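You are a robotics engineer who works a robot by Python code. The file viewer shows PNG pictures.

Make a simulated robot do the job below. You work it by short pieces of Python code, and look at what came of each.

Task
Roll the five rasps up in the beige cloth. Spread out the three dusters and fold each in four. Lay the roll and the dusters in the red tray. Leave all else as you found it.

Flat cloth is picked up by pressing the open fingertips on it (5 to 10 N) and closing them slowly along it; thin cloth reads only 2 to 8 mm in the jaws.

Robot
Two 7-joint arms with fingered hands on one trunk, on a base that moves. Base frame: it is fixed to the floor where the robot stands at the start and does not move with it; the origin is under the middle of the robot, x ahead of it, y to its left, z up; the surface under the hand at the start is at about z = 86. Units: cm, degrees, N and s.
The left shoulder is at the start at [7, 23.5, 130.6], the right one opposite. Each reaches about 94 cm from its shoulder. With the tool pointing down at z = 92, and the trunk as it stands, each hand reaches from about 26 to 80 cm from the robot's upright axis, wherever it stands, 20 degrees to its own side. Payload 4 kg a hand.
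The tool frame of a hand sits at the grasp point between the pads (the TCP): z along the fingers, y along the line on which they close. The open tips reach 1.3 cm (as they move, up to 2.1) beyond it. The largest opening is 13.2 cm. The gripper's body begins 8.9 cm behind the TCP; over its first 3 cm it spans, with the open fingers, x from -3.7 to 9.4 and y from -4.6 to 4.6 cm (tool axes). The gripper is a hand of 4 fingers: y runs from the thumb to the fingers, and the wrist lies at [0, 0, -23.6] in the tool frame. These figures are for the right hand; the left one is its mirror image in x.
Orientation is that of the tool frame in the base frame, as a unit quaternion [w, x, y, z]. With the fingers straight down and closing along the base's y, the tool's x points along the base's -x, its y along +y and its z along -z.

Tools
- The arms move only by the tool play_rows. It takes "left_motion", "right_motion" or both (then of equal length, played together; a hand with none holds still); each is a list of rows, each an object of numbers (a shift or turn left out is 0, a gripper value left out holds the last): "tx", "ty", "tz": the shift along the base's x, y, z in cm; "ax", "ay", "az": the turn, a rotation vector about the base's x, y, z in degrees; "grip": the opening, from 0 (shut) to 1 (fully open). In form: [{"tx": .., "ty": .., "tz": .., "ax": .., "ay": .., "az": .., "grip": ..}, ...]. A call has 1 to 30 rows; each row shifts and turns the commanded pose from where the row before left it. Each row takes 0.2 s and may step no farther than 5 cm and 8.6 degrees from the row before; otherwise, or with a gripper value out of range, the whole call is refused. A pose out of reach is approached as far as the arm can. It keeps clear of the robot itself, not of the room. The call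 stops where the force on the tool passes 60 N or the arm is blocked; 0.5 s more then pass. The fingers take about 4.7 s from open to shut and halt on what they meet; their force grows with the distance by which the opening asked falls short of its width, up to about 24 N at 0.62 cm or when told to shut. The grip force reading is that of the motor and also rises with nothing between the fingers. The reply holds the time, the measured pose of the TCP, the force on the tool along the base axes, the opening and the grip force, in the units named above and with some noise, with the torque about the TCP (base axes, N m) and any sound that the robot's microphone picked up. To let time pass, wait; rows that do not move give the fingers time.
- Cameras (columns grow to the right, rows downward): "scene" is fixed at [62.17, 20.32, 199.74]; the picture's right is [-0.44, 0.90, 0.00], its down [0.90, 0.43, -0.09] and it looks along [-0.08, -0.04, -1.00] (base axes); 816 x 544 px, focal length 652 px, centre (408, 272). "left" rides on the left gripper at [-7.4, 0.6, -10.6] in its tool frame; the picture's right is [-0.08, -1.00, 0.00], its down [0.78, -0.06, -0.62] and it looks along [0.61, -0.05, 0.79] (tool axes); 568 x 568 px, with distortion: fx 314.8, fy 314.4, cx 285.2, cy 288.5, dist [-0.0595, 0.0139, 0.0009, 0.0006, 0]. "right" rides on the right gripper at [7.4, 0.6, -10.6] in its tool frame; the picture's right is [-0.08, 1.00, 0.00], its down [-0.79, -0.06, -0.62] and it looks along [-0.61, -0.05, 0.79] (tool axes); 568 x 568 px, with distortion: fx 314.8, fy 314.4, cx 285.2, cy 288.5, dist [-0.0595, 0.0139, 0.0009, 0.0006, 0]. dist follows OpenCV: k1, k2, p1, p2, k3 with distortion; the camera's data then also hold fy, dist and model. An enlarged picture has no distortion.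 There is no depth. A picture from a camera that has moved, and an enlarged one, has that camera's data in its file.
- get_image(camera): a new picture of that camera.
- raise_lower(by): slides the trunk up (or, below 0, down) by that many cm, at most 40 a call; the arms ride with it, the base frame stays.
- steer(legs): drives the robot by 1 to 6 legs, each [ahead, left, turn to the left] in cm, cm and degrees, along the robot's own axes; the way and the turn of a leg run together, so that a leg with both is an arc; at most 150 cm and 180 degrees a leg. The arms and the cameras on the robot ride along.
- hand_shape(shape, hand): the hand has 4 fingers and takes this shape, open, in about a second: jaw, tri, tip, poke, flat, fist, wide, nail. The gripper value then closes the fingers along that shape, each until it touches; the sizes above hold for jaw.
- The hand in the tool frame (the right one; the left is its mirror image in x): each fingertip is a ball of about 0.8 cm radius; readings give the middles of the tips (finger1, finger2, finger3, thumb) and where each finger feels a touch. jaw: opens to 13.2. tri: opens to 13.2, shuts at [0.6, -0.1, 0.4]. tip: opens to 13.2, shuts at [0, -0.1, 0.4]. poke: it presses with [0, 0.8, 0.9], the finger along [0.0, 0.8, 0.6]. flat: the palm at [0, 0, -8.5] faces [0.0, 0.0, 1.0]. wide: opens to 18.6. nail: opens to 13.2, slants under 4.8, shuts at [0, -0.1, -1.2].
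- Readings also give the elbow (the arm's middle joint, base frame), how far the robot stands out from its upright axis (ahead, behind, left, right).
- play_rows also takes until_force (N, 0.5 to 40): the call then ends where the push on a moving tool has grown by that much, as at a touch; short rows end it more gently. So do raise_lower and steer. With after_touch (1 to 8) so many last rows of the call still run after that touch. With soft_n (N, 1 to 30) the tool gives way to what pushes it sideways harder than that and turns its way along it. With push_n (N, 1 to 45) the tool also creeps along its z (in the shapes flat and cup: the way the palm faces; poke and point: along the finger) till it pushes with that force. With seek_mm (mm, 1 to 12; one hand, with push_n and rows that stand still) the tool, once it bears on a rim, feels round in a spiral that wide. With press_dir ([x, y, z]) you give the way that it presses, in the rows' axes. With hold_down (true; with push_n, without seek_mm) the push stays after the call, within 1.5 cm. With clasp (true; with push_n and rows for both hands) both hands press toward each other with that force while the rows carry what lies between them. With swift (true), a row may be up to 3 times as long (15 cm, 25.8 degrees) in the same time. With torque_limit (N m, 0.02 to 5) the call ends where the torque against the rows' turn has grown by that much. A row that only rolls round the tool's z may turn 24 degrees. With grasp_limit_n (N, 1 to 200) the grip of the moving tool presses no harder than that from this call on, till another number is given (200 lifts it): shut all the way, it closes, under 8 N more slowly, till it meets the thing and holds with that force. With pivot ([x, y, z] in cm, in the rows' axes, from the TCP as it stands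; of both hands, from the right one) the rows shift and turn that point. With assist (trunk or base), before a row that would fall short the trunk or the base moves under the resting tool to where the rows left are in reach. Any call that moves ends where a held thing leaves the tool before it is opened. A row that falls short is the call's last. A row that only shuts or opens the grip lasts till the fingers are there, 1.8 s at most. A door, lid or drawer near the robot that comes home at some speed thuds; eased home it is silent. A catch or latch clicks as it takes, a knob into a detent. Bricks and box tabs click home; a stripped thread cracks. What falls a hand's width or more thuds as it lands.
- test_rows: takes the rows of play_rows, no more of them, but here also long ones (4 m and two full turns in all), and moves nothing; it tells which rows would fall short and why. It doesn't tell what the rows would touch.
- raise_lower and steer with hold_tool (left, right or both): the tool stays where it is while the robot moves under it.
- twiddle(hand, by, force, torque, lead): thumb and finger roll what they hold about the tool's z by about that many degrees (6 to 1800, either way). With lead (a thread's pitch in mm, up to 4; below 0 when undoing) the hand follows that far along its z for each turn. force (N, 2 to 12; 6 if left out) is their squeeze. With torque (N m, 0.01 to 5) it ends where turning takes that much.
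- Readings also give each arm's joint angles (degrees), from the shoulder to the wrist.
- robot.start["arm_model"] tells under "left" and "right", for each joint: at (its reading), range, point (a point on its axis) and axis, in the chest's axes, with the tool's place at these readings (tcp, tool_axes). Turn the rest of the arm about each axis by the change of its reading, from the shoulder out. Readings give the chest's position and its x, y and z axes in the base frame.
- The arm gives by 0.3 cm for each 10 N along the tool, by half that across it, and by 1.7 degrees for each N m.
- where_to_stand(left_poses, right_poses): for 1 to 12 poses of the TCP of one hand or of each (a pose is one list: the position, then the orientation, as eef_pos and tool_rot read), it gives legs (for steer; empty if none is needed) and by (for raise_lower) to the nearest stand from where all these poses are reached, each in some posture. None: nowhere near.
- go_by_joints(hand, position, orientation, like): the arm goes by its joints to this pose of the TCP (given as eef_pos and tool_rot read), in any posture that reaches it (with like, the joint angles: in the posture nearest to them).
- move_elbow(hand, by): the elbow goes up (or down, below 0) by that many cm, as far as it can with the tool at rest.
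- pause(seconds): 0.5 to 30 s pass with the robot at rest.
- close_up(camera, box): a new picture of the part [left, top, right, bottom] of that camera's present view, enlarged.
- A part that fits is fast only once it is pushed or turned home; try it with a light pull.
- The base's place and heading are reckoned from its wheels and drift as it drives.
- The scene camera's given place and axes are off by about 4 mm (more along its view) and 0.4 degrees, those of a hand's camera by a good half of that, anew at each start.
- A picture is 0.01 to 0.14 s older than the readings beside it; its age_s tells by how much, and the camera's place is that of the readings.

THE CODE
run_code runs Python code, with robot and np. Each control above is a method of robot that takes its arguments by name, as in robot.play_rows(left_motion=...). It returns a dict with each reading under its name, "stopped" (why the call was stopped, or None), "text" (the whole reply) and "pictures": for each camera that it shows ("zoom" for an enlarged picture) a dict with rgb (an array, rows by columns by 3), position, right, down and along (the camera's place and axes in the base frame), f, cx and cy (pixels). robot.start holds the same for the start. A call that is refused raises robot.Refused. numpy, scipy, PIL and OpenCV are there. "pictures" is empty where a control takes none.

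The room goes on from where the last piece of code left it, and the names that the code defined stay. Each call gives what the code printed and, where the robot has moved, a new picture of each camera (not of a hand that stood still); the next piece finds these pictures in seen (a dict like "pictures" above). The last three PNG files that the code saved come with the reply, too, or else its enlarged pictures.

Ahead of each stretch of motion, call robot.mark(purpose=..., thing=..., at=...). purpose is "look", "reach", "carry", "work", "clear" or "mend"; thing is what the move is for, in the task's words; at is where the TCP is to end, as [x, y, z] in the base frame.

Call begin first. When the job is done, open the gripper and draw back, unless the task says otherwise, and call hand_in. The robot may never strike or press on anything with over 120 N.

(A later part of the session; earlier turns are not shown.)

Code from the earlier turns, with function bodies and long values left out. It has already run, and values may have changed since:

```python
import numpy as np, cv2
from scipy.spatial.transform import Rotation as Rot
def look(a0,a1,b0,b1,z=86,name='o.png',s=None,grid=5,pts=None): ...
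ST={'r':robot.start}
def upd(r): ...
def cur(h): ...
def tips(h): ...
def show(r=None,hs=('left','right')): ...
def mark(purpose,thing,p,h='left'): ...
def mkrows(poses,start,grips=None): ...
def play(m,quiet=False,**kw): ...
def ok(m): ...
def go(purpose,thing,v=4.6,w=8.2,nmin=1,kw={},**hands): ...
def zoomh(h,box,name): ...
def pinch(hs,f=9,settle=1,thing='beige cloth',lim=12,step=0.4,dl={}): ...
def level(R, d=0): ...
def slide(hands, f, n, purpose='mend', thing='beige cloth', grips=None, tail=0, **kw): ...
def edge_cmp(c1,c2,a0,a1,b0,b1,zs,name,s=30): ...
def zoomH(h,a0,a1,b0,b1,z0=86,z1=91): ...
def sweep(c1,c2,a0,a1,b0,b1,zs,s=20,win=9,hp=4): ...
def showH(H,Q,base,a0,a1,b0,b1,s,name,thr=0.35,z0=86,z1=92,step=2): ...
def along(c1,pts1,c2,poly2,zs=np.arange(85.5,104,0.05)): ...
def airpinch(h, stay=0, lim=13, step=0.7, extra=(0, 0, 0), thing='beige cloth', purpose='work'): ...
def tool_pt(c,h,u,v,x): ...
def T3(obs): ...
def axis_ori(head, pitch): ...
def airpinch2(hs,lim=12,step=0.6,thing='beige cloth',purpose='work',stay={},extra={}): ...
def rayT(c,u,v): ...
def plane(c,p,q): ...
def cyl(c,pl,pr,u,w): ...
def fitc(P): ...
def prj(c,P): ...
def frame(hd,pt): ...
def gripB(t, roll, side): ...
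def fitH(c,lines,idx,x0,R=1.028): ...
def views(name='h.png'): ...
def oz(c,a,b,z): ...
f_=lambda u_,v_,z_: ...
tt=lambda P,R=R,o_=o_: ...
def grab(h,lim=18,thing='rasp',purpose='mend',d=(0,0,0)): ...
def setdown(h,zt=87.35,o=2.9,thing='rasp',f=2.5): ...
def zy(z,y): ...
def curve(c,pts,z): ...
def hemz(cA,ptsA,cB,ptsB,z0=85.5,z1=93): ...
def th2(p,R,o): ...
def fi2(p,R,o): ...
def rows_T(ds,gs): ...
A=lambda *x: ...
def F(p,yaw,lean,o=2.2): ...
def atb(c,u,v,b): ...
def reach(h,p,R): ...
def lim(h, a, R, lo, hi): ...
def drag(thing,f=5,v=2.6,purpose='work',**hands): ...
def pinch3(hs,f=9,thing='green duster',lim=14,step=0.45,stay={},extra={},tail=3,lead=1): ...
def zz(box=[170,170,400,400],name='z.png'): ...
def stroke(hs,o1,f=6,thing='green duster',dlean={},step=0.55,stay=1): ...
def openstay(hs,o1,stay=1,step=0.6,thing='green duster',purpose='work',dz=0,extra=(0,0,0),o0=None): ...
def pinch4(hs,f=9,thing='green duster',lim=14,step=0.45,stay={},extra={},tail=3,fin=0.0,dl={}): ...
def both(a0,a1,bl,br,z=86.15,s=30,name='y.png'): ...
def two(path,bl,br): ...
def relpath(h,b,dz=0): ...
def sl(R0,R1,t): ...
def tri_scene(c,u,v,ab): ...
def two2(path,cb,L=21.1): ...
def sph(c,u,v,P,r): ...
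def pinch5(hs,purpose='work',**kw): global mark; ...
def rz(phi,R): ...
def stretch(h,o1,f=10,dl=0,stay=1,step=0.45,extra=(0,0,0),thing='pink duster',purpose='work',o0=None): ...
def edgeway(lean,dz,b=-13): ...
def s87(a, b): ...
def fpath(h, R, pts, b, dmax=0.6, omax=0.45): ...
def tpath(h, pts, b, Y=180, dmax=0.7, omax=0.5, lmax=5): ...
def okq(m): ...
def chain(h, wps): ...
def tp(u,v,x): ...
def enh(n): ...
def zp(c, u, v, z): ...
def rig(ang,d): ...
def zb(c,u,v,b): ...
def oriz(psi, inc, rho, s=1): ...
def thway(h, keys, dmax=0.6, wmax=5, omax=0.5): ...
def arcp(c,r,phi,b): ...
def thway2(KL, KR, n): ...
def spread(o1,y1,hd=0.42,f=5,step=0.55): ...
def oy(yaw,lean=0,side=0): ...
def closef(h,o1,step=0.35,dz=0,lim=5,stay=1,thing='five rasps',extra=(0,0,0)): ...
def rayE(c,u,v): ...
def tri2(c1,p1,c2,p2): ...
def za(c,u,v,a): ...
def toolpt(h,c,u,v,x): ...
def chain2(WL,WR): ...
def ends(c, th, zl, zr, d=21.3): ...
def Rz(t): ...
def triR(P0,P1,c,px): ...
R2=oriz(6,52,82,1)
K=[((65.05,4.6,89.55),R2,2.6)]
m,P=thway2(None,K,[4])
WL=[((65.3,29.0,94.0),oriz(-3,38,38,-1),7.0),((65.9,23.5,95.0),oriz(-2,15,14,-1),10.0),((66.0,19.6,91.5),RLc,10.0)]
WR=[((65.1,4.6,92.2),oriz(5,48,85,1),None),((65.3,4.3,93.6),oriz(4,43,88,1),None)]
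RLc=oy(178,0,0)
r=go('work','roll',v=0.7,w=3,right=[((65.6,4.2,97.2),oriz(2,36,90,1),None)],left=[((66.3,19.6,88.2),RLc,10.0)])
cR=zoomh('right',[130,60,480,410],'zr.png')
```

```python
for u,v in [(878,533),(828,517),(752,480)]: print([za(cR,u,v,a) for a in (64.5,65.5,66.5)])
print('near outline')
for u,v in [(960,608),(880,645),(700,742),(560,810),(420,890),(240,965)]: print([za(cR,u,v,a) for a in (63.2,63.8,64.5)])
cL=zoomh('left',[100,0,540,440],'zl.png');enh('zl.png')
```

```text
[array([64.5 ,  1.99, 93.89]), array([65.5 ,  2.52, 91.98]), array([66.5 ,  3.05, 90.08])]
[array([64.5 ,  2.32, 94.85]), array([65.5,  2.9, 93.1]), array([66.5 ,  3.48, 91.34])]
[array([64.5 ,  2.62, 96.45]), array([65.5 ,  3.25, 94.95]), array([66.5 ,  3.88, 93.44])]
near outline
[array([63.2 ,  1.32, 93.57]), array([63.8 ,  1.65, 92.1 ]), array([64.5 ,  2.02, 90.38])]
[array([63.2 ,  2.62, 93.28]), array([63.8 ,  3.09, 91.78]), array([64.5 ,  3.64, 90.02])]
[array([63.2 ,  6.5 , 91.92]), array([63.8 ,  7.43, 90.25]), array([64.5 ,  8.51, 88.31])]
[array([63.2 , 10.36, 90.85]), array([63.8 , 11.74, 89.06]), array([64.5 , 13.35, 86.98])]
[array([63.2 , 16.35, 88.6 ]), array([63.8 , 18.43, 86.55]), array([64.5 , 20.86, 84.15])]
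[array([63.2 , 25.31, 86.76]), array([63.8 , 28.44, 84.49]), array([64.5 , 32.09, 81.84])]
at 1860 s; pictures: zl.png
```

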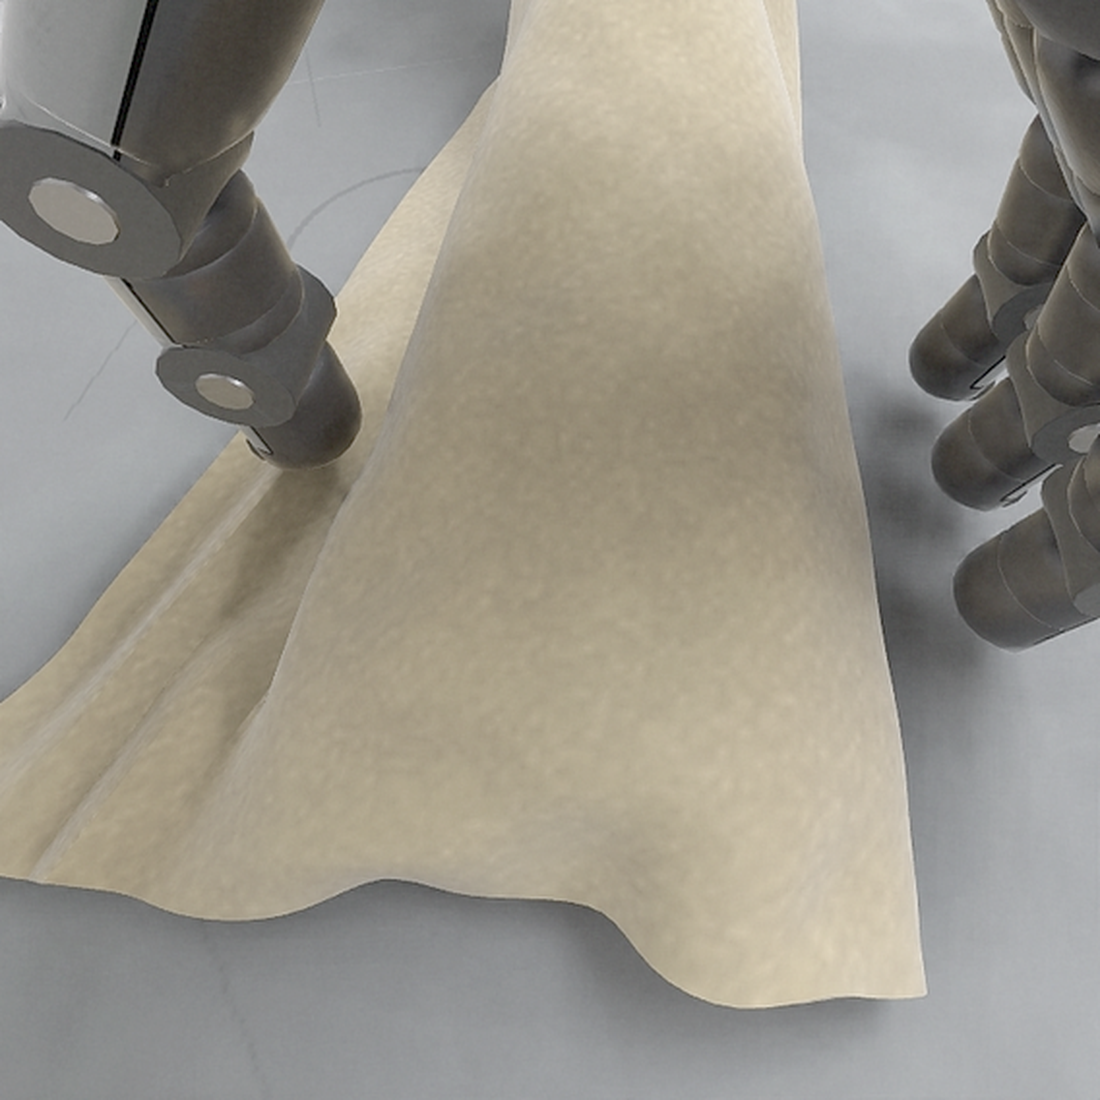

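```python
print([zp(cL,u,v,z) for u,v,z in [(600,880,89.5),(740,1005,88.3),(925,995,86.6),(390,878,87.5)]])
r=go('reach','roll',v=0.6,w=3,right=[((65.7,4.3,98.0),oriz(2,34,90,1),None)],left=[((66.6,18.5,87.72),oy(177,0,0),None)])
print(tips('left'))
r=closef('left',5.0,step=0.35,lim=10,stay=0,thing='roll')
print(tips('left'))
c,_=look(54,80,-8,34,z=88,name='o.png',grid=2);l_,r_=views()
```

```text
[array([66.4, 26.4, 89.5]), array([64.9, 27.4, 88.3]), array([62.4, 27.3, 86.6]), array([69.2, 26.3, 87.5])]
t 1861.3 stopped None chest [ 13.11  -6.76 130.91]
  right T [65.68  4.31 98.03] y [0.03 0.83 0.56] z [ 0.02  0.56 -0.83] F [ 0.68 -0.58 -0.6 ] open 0.0 gf 21.8 q [ 81.  17. -89.  91. -56.   1.  74.]
  left T [66.6  18.5  87.77] y [-1.    0.04 -0.  ] z [ 0.  0. -1.] F [-0.68  0.16  0.5 ] open 9.72 gf 0.1 q [  91.   43. -112.   94.  -68.   -1.  -42.]
  >> left joints allow a turn about the tool's z of: [140.0, -220.0] | right joints allow a turn about the tool's z of: [110.0, -280.0]
[[61.   20.99 87.38]
 [60.84 18.77 87.26]
 [60.86 16.4  87.21]
 [72.47 18.28 87.38]]
t 1867.7 stopped None chest [ 13.11  -6.76 130.91]
  left T [66.65 18.56 87.87] y [-1.    0.04 -0.  ] z [ 0.  0. -1.] F [0.22 0.05 0.1 ] open 4.49 gf 0.6 q [  91.   43. -112.   94.  -68.   -1.  -42.]
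  >> left_mean force: [-0.45, 0.05, 0.61] | right_mean force: [0.21, -0.68, -0.28] | left joints allow a turn about the tool's z of: [140.0, -220.0]
[[63.37 21.02 87.4 ]
 [63.47 18.69 87.42]
 [63.77 16.41 87.26]
 [69.85 18.4  87.47]]
at 1868 s; pictures: scene, right, left, o.png, h.png
```

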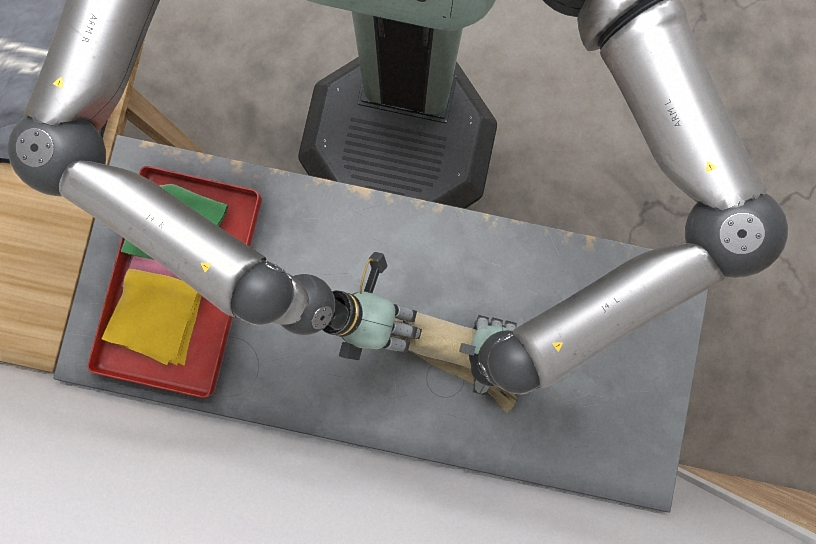

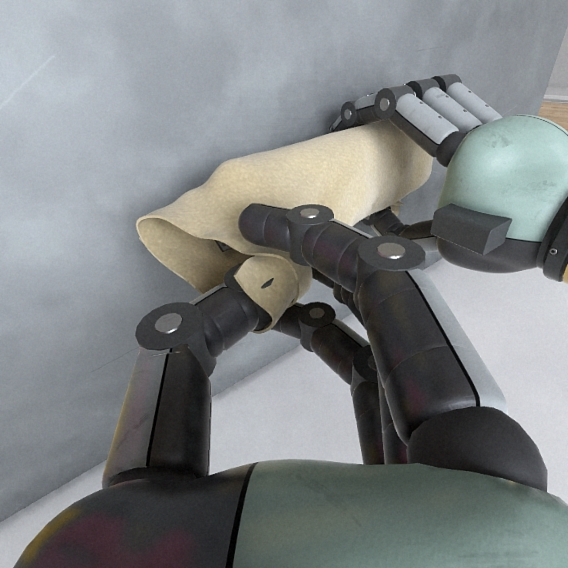

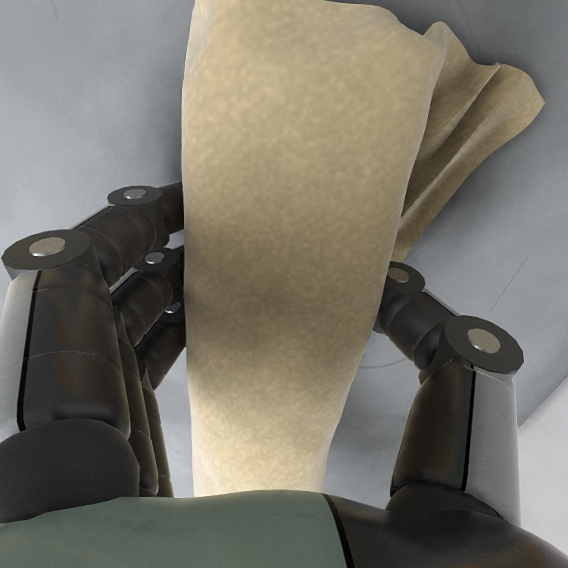

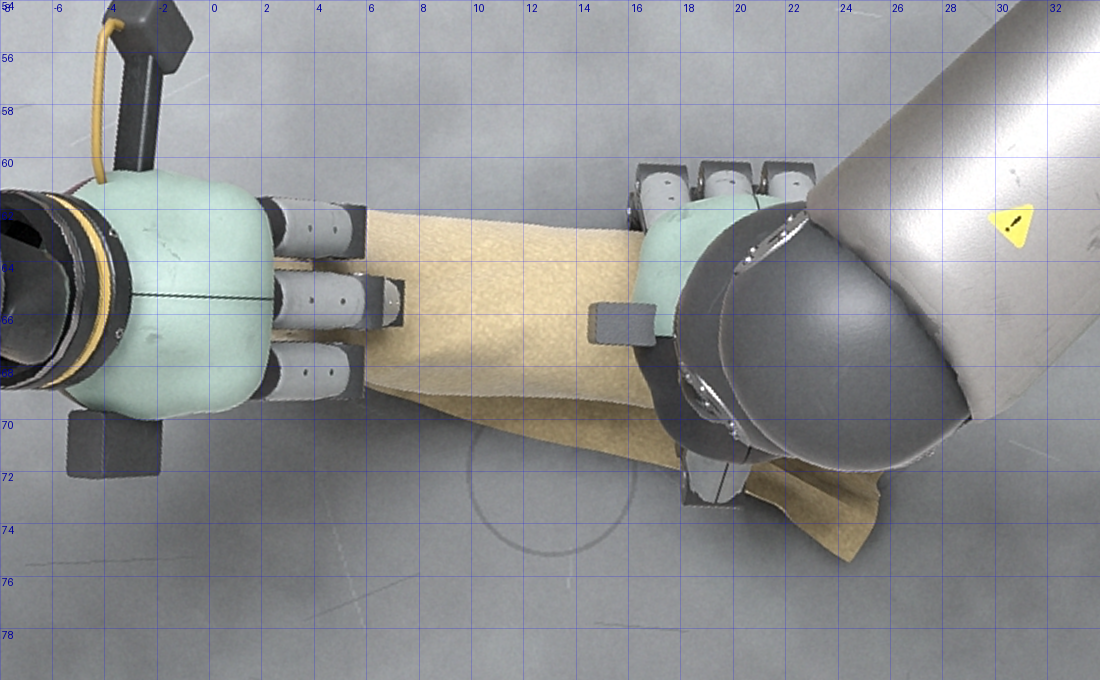

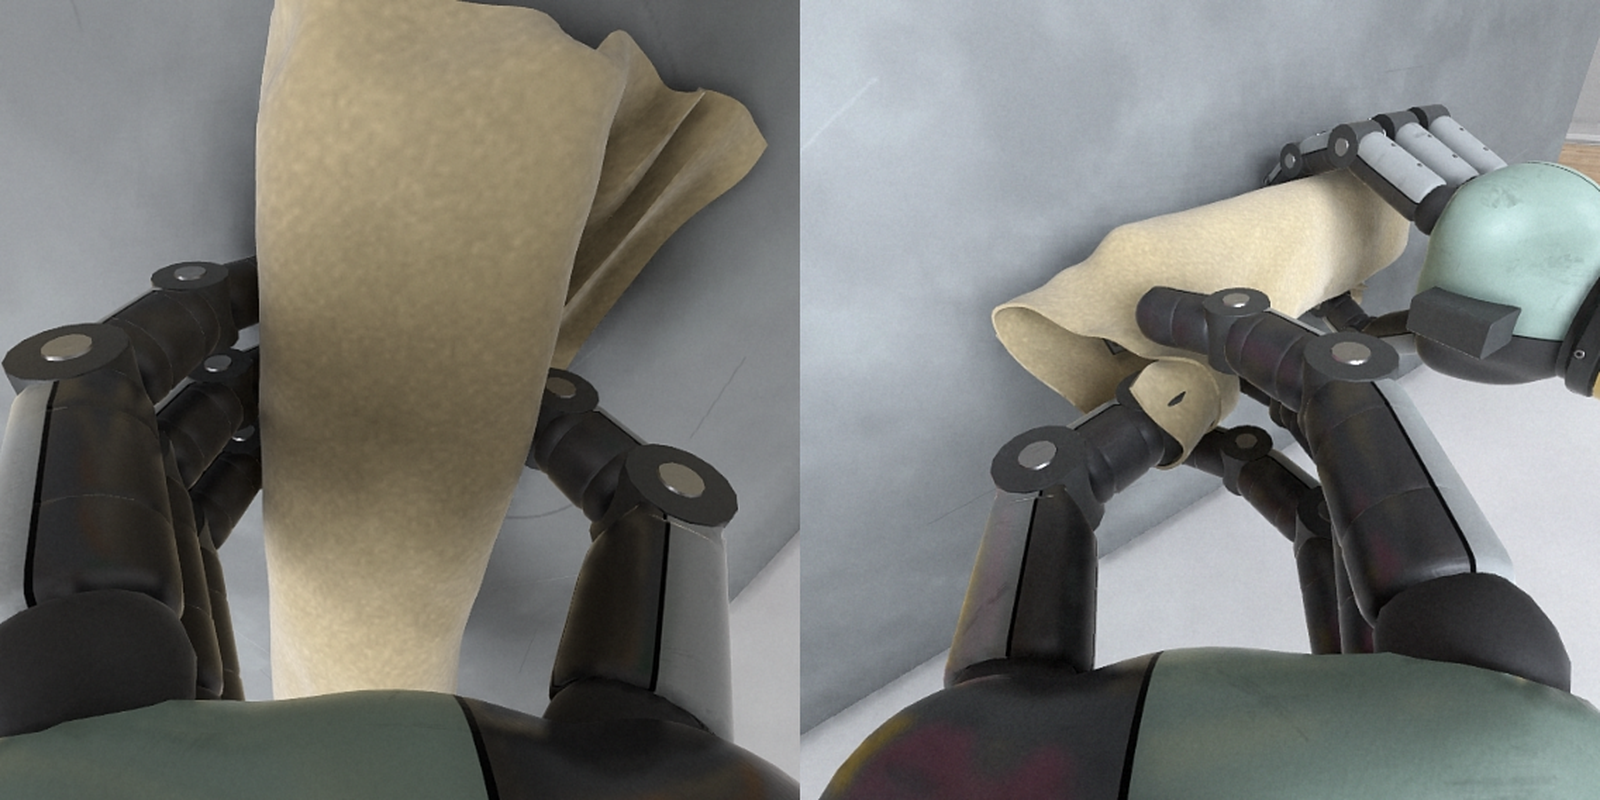

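```python
cR=zoomh('right',[120,90,380,350],'zr.png');enh('zr.png')
cL=zoomh('left',[150,0,560,410],'zl.png');enh('zl.png')
print([zp(cL,u,v,z) for u,v,z in [(600,1095,89.5),(600,1095,88)]])
print(ST['r']['text'])
```

```text
[array([67.5, 26.9, 89.5]), array([67.6, 27.1, 88. ])]
time_s: 1867.7
left_eef_pos: [59.39, 34.96, 87.87]
left_tool_rot: [-0.001, 0.773, -0.635, -0.001]
left_force: [0.2, 0.1, 0.1]
left_mean force: [-0.45, 0.05, 0.61]
left_wrist_torque: [-0.02, 0.02, 0.03]
left_opening: 4.49
left_grasp_force: 0.6
left_shape: jaw
left_fingertips: [[-2.31, 3.38, 0.48], [0.01, 3.18, 0.45], [2.27, 2.78, 0.6], [0.03, -3.21, 0.4]]
left_joint angles: [90.7, 42.8, -112.3, 94.2, -68.2, -1.3, -41.5]
left_elbow: [36.6, 48.21, 130.1]
right_eef_pos: [61.96, 21.35, 98.36]
right_tool_rot: [-0.029, -0.096, 0.951, 0.291]
right_force: [0.0, -0.7, 0.2]
right_mean force: [0.21, -0.68, -0.28]
right_wrist_torque: [0.0, -0.01, 0.0]
right_opening: 0.0
right_grasp_force: 21.5
right_shape: jaw
right_fingertips: [[2.33, -0.97, 0.05], [-0.02, 1.14, 0.9], [-2.29, -0.83, -0.04], [0.05, -0.24, 0.11]]
right_joint angles: [81.3, 17.3, -88.9, 91.2, -55.7, 0.6, 73.7]
right_elbow: [60.7, -23.98, 125.81]
left joints allow a turn about the tool's z of: [140.0, -220.0]
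trunk travel left (down, up): [-78.8, 15.2]
robot x, y, heading: [13.91, -3.88, 13.8]
stands out: [61.0, 29.0, 53.0, 37.0]
chest position: [14.33, -3.49, 130.91]
chest axes: [[0.971, 0.2392, -0.0042], [-0.2392, 0.971, -0.0011], [0.0038, 0.002, 1.0]]
at 1868 s; pictures: zr.png, zl.png
```

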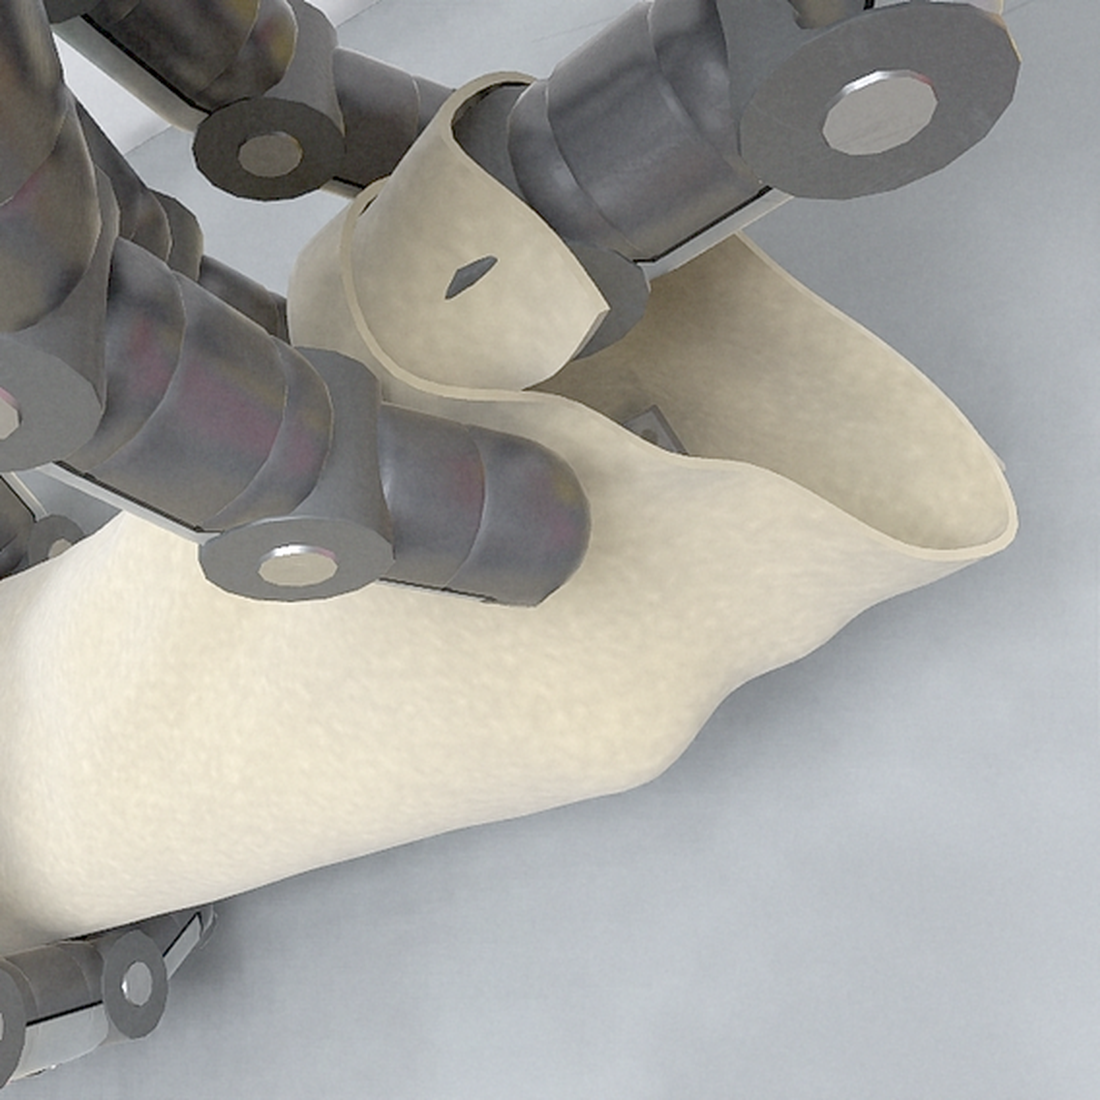

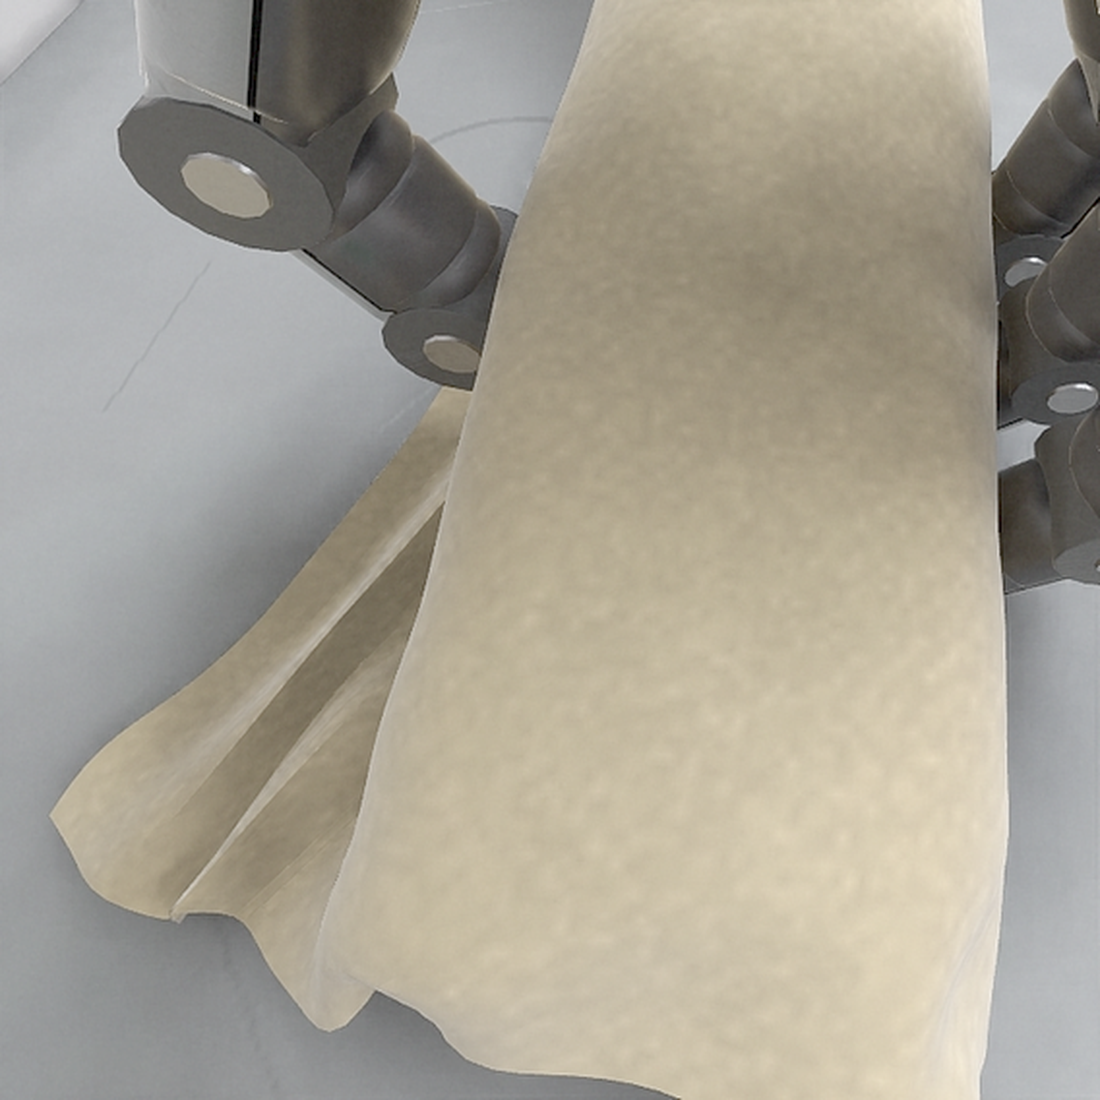

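```python
g=[4.3,4.0,3.7,3.4,3.1]
m={'left_motion':[{'grip':x/13.2} for x in g]+[{},{}],'right_motion':[{'tz':-0.15} for x in g]+[{},{}]}
mark('work','roll',cur('left')[0],'left')
# the right hand keeps its firm pinch: only the left hand is in the call that sets the light limit
r=upd(robot.play_rows(left_motion=m['left_motion'],grasp_limit_n=10));show(r)
print(tips('left'))
l_,r_=views()
cR=zoomh('right',[120,90,440,410],'zr.png');enh('zr.png')
```

```text
t 1869.6 stopped None chest [ 13.13  -6.76 130.91]
  left T [66.63 18.54 87.83] y [-1.    0.04 -0.  ] z [ 0.  0. -1.] F [0.44 0.1  0.4 ] open 4.08 gf 10.2 q [  91.   43. -112.   94.  -68.   -1.  -42.]
  right T [65.69  4.29 98.02] y [0.03 0.83 0.56] z [ 0.02  0.56 -0.83] F [-0.29 -0.75  0.2 ] open 0.0 gf 22.1 q [ 81.  17. -89.  91. -56.   1.  74.]
  >> left_mean force: [0.29, 0.14, 0.26] | right_mean force: [0.05, -0.9, 0.08] | left joints allow a turn about the tool's z of: [140.0, -220.0]
[[63.66 20.97 87.36]
 [63.78 18.57 87.34]
 [63.85 16.31 87.32]
 [69.46 18.42 87.51]]
at 1870 s; pictures: scene, left, h.png, zr.png
```

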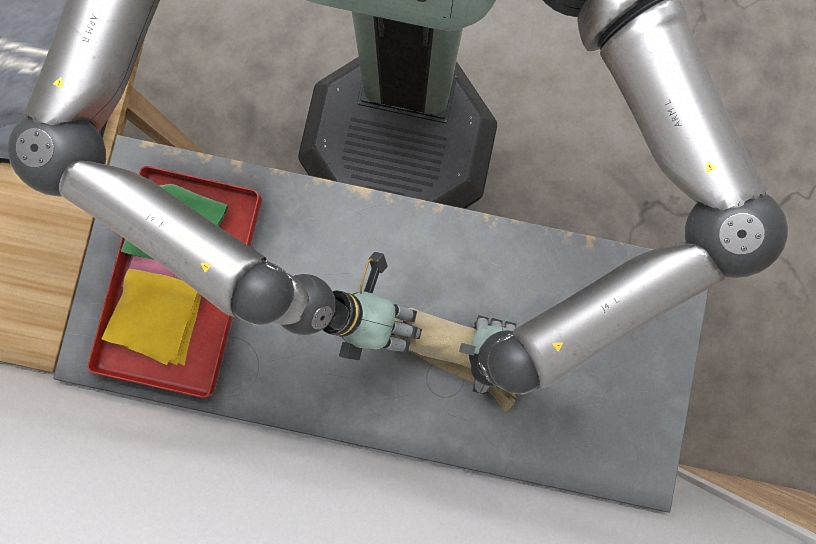

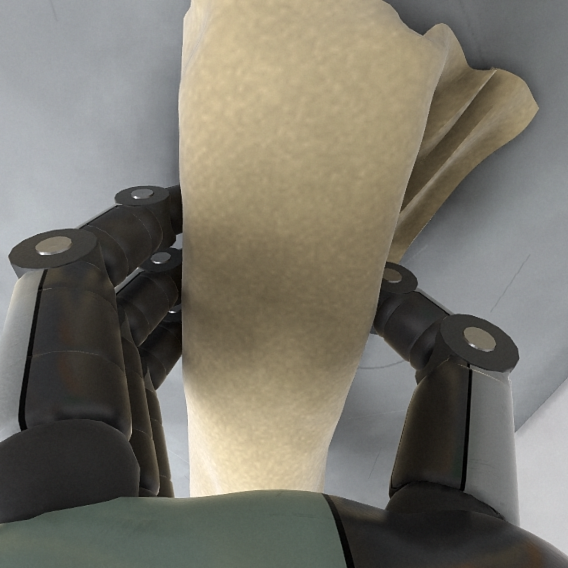

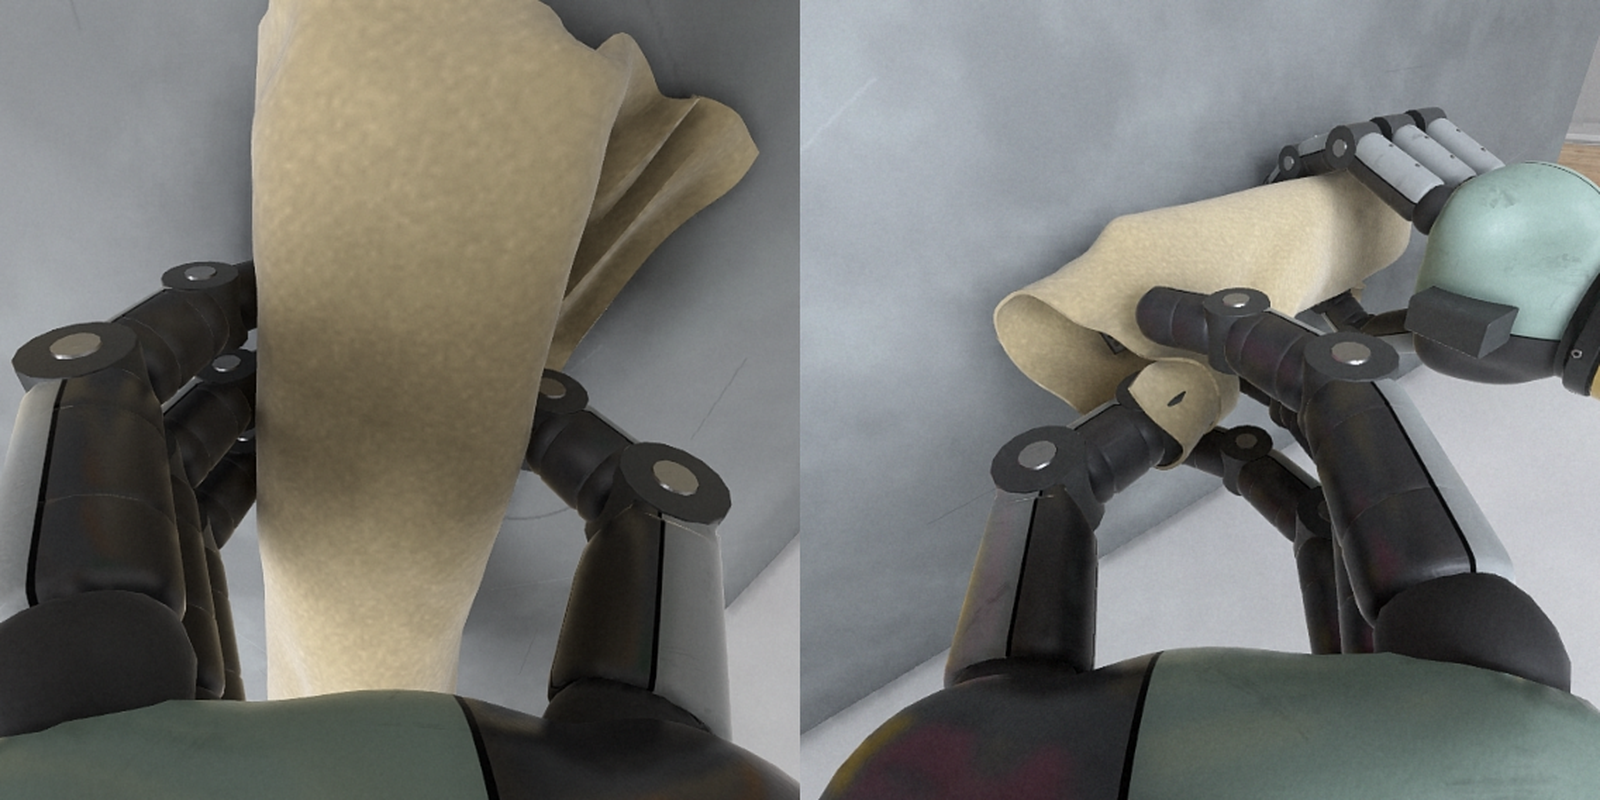

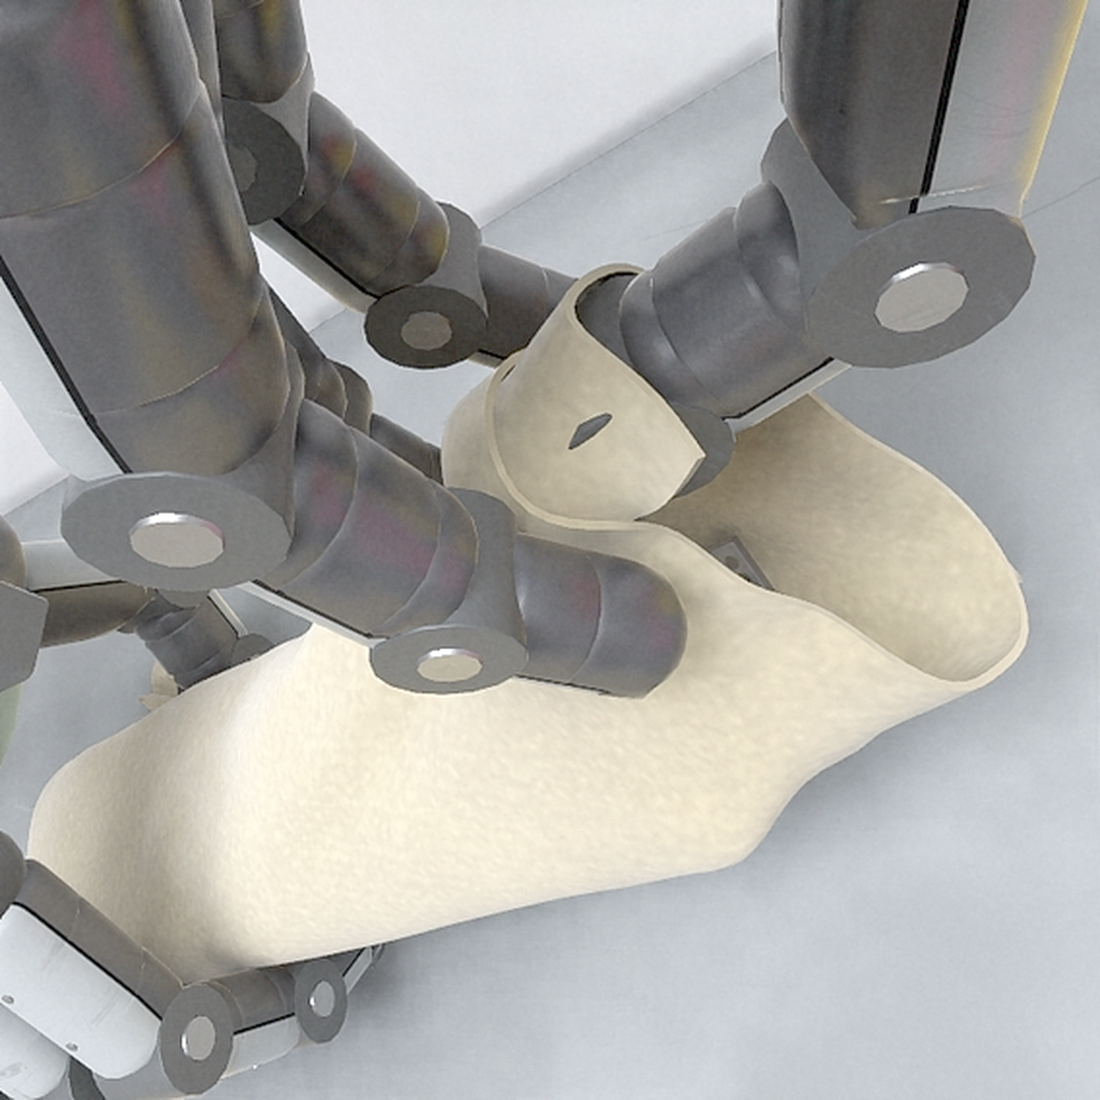

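```python
pL0,RL0=cur('left');piv=np.array([66.0,4.3,91.7])
def Rx(t): return Rot.from_euler('x',t,degrees=True).as_matrix()
poses=[]
for t in (0.6,1.8,3.4,5.2,7.0,8.8,10.4,11.5,12.0):
    poses.append((piv+Rx(t)@(pL0-piv),Rx(t)@RL0))
rows=mkrows(poses,cur('left'))+[{},{}]
print(poses[-1])
if ok({'left_motion':rows}):
    mark('carry','roll',poses[-1][0],'left');r=upd(robot.play_rows(left_motion=rows,grasp_limit_n=7.5));show(r)
print(tips('left'))
l_,r_=views()
cR=zoomh('right',[120,70,460,410],'zr.png');enh('zr.png')
c,_=look(44,86,-50,-20,z=87.5,name='o.png',grid=2)
```

```text
(array([66.63, 19.03, 90.87]), array([[-0.04, -1.  ,  0.  ],
       [-0.98,  0.04,  0.21],
       [-0.21,  0.01, -0.98]]))
t 1872.5 stopped None chest [ 13.16  -6.76 130.75]
  left T [66.6  19.02 90.86] y [-1.    0.05  0.01] z [-0.    0.21 -0.98] F [-0.27  0.17 -2.7 ] open 3.98 gf 7.5 q [  98.   34. -119.   95.  -76.   -2.  -32.]
  right T [65.69  4.28 98.02] y [0.03 0.83 0.56] z [ 0.02  0.56 -0.83] F [-0.41 -0.83  0.6 ] open 0.0 gf 22.2 q [ 82.  17. -90.  92. -55.   1.  74.]
  >> left_mean force: [-0.19, 0.09, -2.82] | right_mean force: [-0.35, -1.05, 0.63] | left joints allow a turn about the tool's z of: [150.0, -200.0]
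[[63.64 21.5  90.92]
 [63.75 19.16 90.4 ]
 [63.89 16.97 89.98]
 [69.43 18.96 90.51]]
at 1872 s; pictures: scene, left, h.png, zr.png, o.png
```

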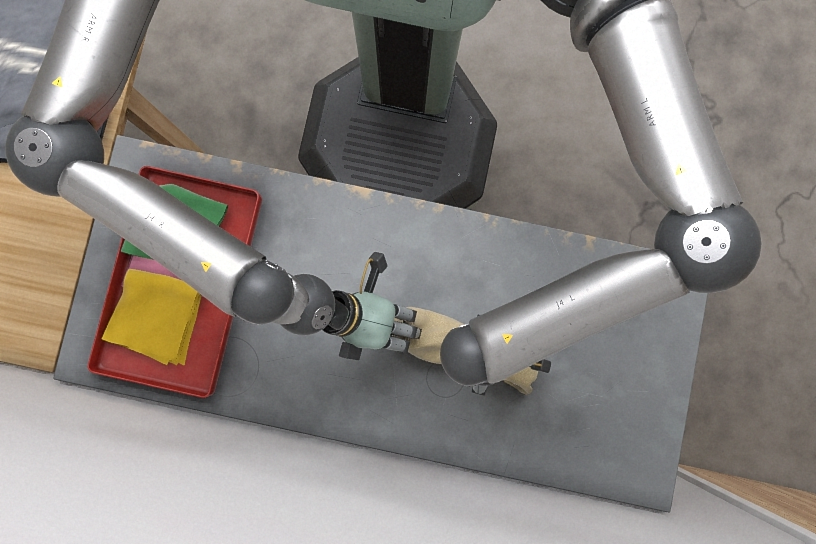

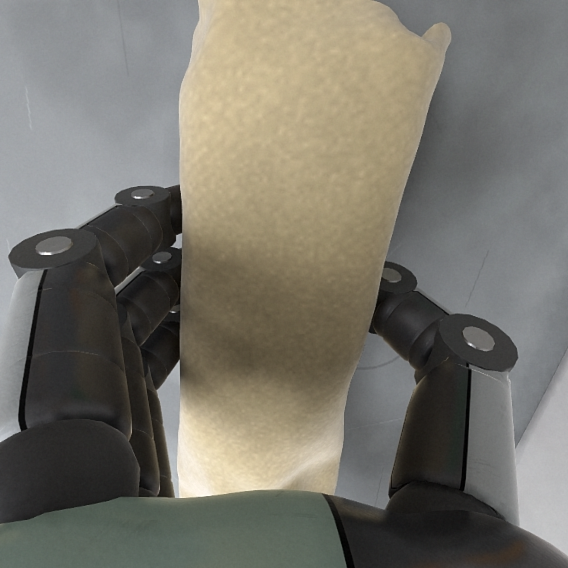

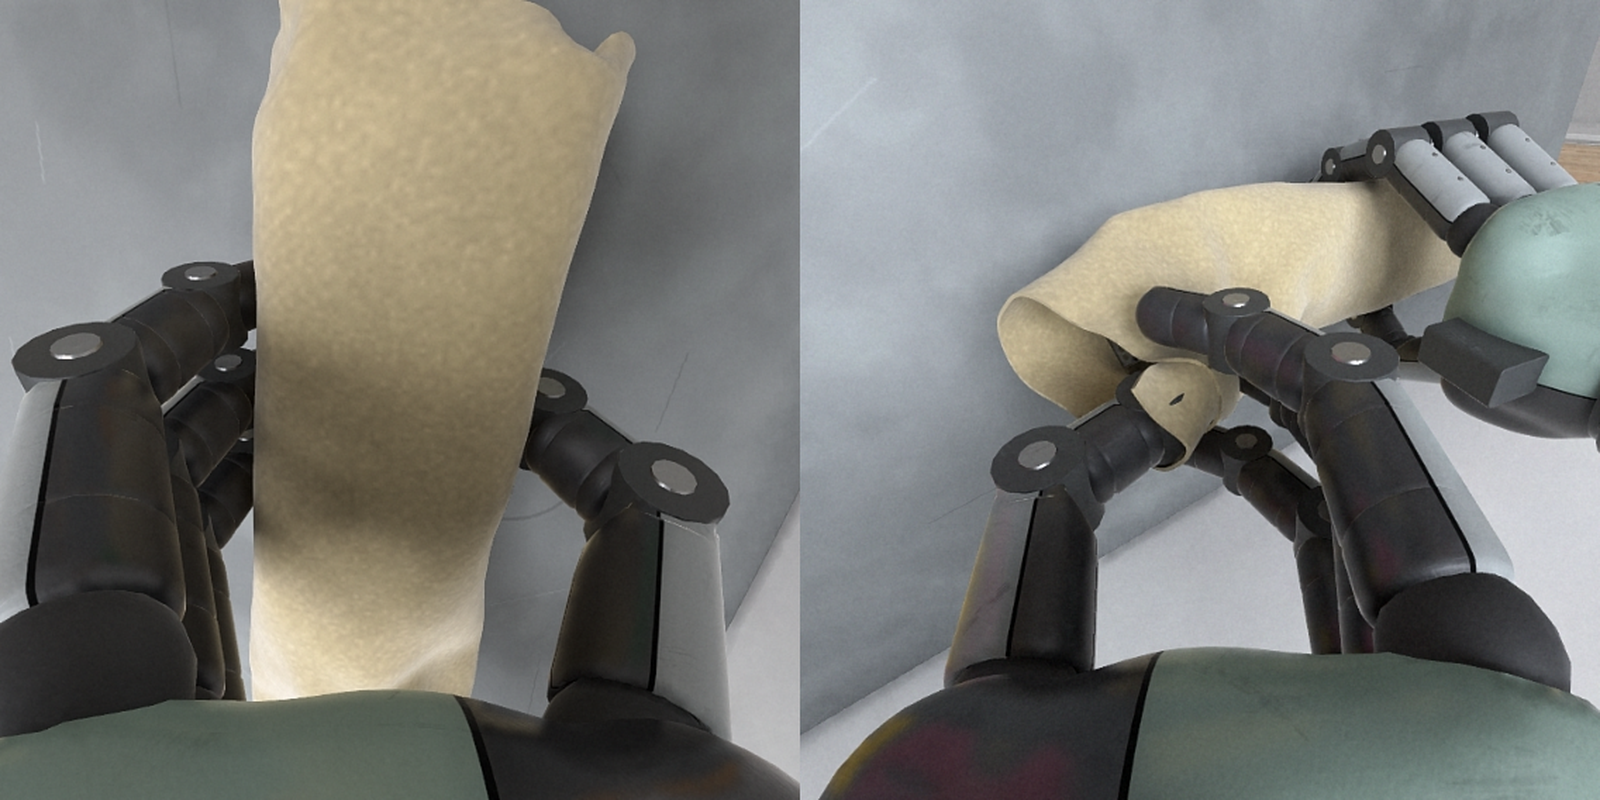

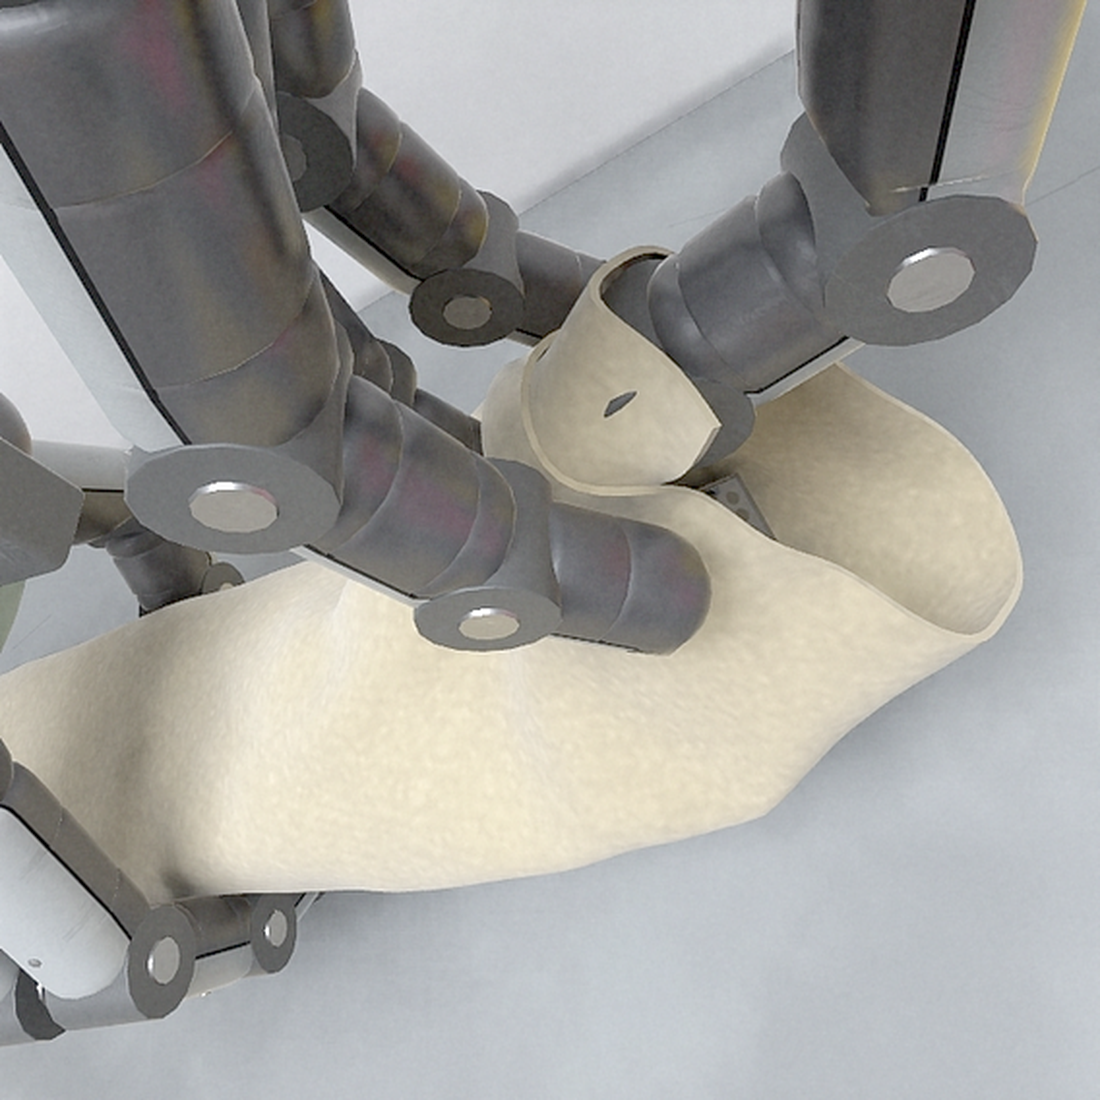

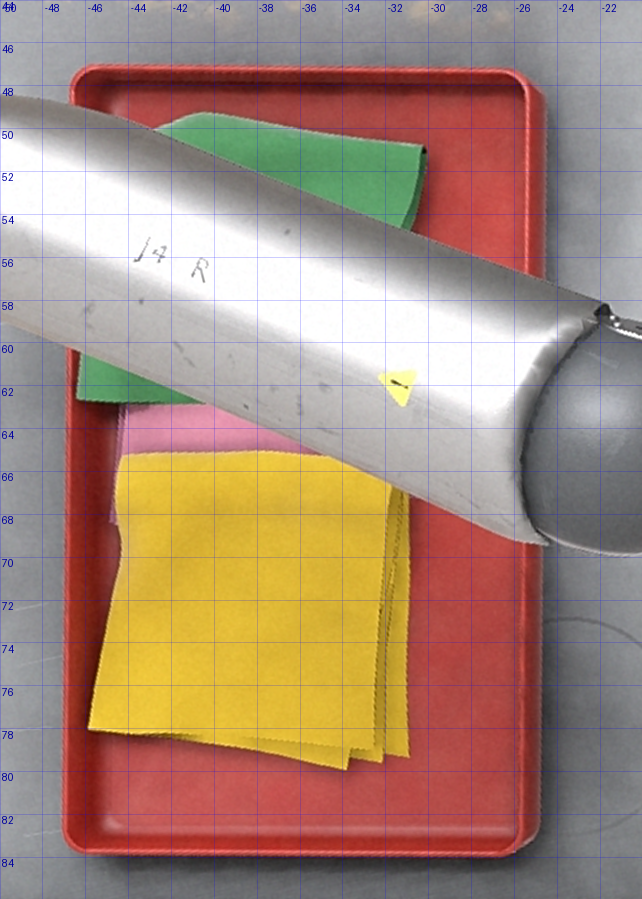

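```python
pL0,RL0=cur('left');pR0,RR0=cur('right')
def rigid(pl,yaw,pitch=0,roll=0):
    # the two hands as one body: left TCP at pl, turned by yaw about z; pitch>0 lowers the handle end, roll about the roll's axis
    Q=Rz(yaw)@Rx(-pitch)@Rot.from_euler('y',roll,degrees=True).as_matrix()
    return (np.array(pl,float),Q@RL0),(np.array(pl,float)+Q@(pR0-pL0),Q@RR0)
def ease(n):
    pr=np.minimum(1,np.minimum(np.arange(n)+1,n-np.arange(n))/5.0);return np.cumsum(pr)/pr.sum()
def carry_rows(p1,yaw1,n):
    u=ease(n);PL=[];PR=[]
    for x in u:
        p=pL0+(np.array(p1)-pL0)*x;p[2]=pL0[2]+(p1[2]-pL0[2])*min(1,x*6)
        l,r=rigid(p,yaw1*x);PL.append(l);PR.append(r)
    return PL,PR
PL,PR=carry_rows((71.3,-18.5,92.3),-85,27)
print(PL[-1][0],PR[-1][0],PR[-1][1][:,2])
m={'left_motion':mkrows(PL,cur('left')),'right_motion':mkrows(PR,cur('right'))}
print(robot.test_rows(**m)['text'][:600])
# whole way, coarse
WL=PL[2::3];WR=PR[2::3]
for k in (rigid((71.3,-30.3,92.0),-85),rigid((71.3,-30.4,88.3),-85,7,-5)):
    WL.append(k[0]);WR.append(k[1]);print(k[0][0],k[0][1][:,1],k[0][1][:,2],k[1][0])
print(chain2(WL,WR)[:700])
```

```text
[ 71.3 -18.5  92.3] [ 56.54 -18.88  99.46] [ 0.56  0.03 -0.83]
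right hand would fall short: row 20, 21, 22, 23, 24 (row 20: joint 5, 7 at its end (1 is at the shoulder); short by 0.4 cm and 2.0 degrees; another posture of the arm reaches the last pose; with assist the robot looks for a place from which the rows are in reach)
left fingertips at the last pose, as now bent (base frame): [[74.0, 3.6, 92.3], [71.9, 2.7, 91.8], [69.8, 1.9, 91.3], [73.4, -2.7, 92.0]]
right fingertips at the last pose, as now bent (base frame): [[57.0, -1.4, 99.3], [59.9, -2.9, 99.7], [58.5, -5.7, 99.4], [58.4, -3.4, 99.5]]
[ 71.3 -30.3  92. ] [-0.04  1.    0.01] [ 0.21  0.02 -0.98] [ 56.54 -30.68  99.16]
[ 71.3 -30.4  88.3] [-0.05  1.   -0.08] [ 0.1  -0.07 -0.99] [ 57.45 -30.08  97.1 ]
left hand would fall short: row 10, 11 (row 10: joint 2 at its end (1 is at the shoulder); short by 5.5 cm and 0.0 degrees; no clear posture reaches the last pose from here; it does with the base 7.1 cm ahead and -7.1 to the left and the trunk moved by 15.0; it does with the tool turned by [9.0, -29.0, 3.0] degrees about the base axes; with assist the robot looks for a place from which the rows are in reach)
right hand would fall short: row 7, 8, 9, 10, 11 (row 7: joint 5, 7 at its end (1 is at the shoulder); short by 1.1 cm and 5.0 degrees; another posture of the arm reaches the last pose; with assist the robot looks for a place from which the rows are in reach)
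left fingertips at the last
at 1872 s; pictures: scene
```

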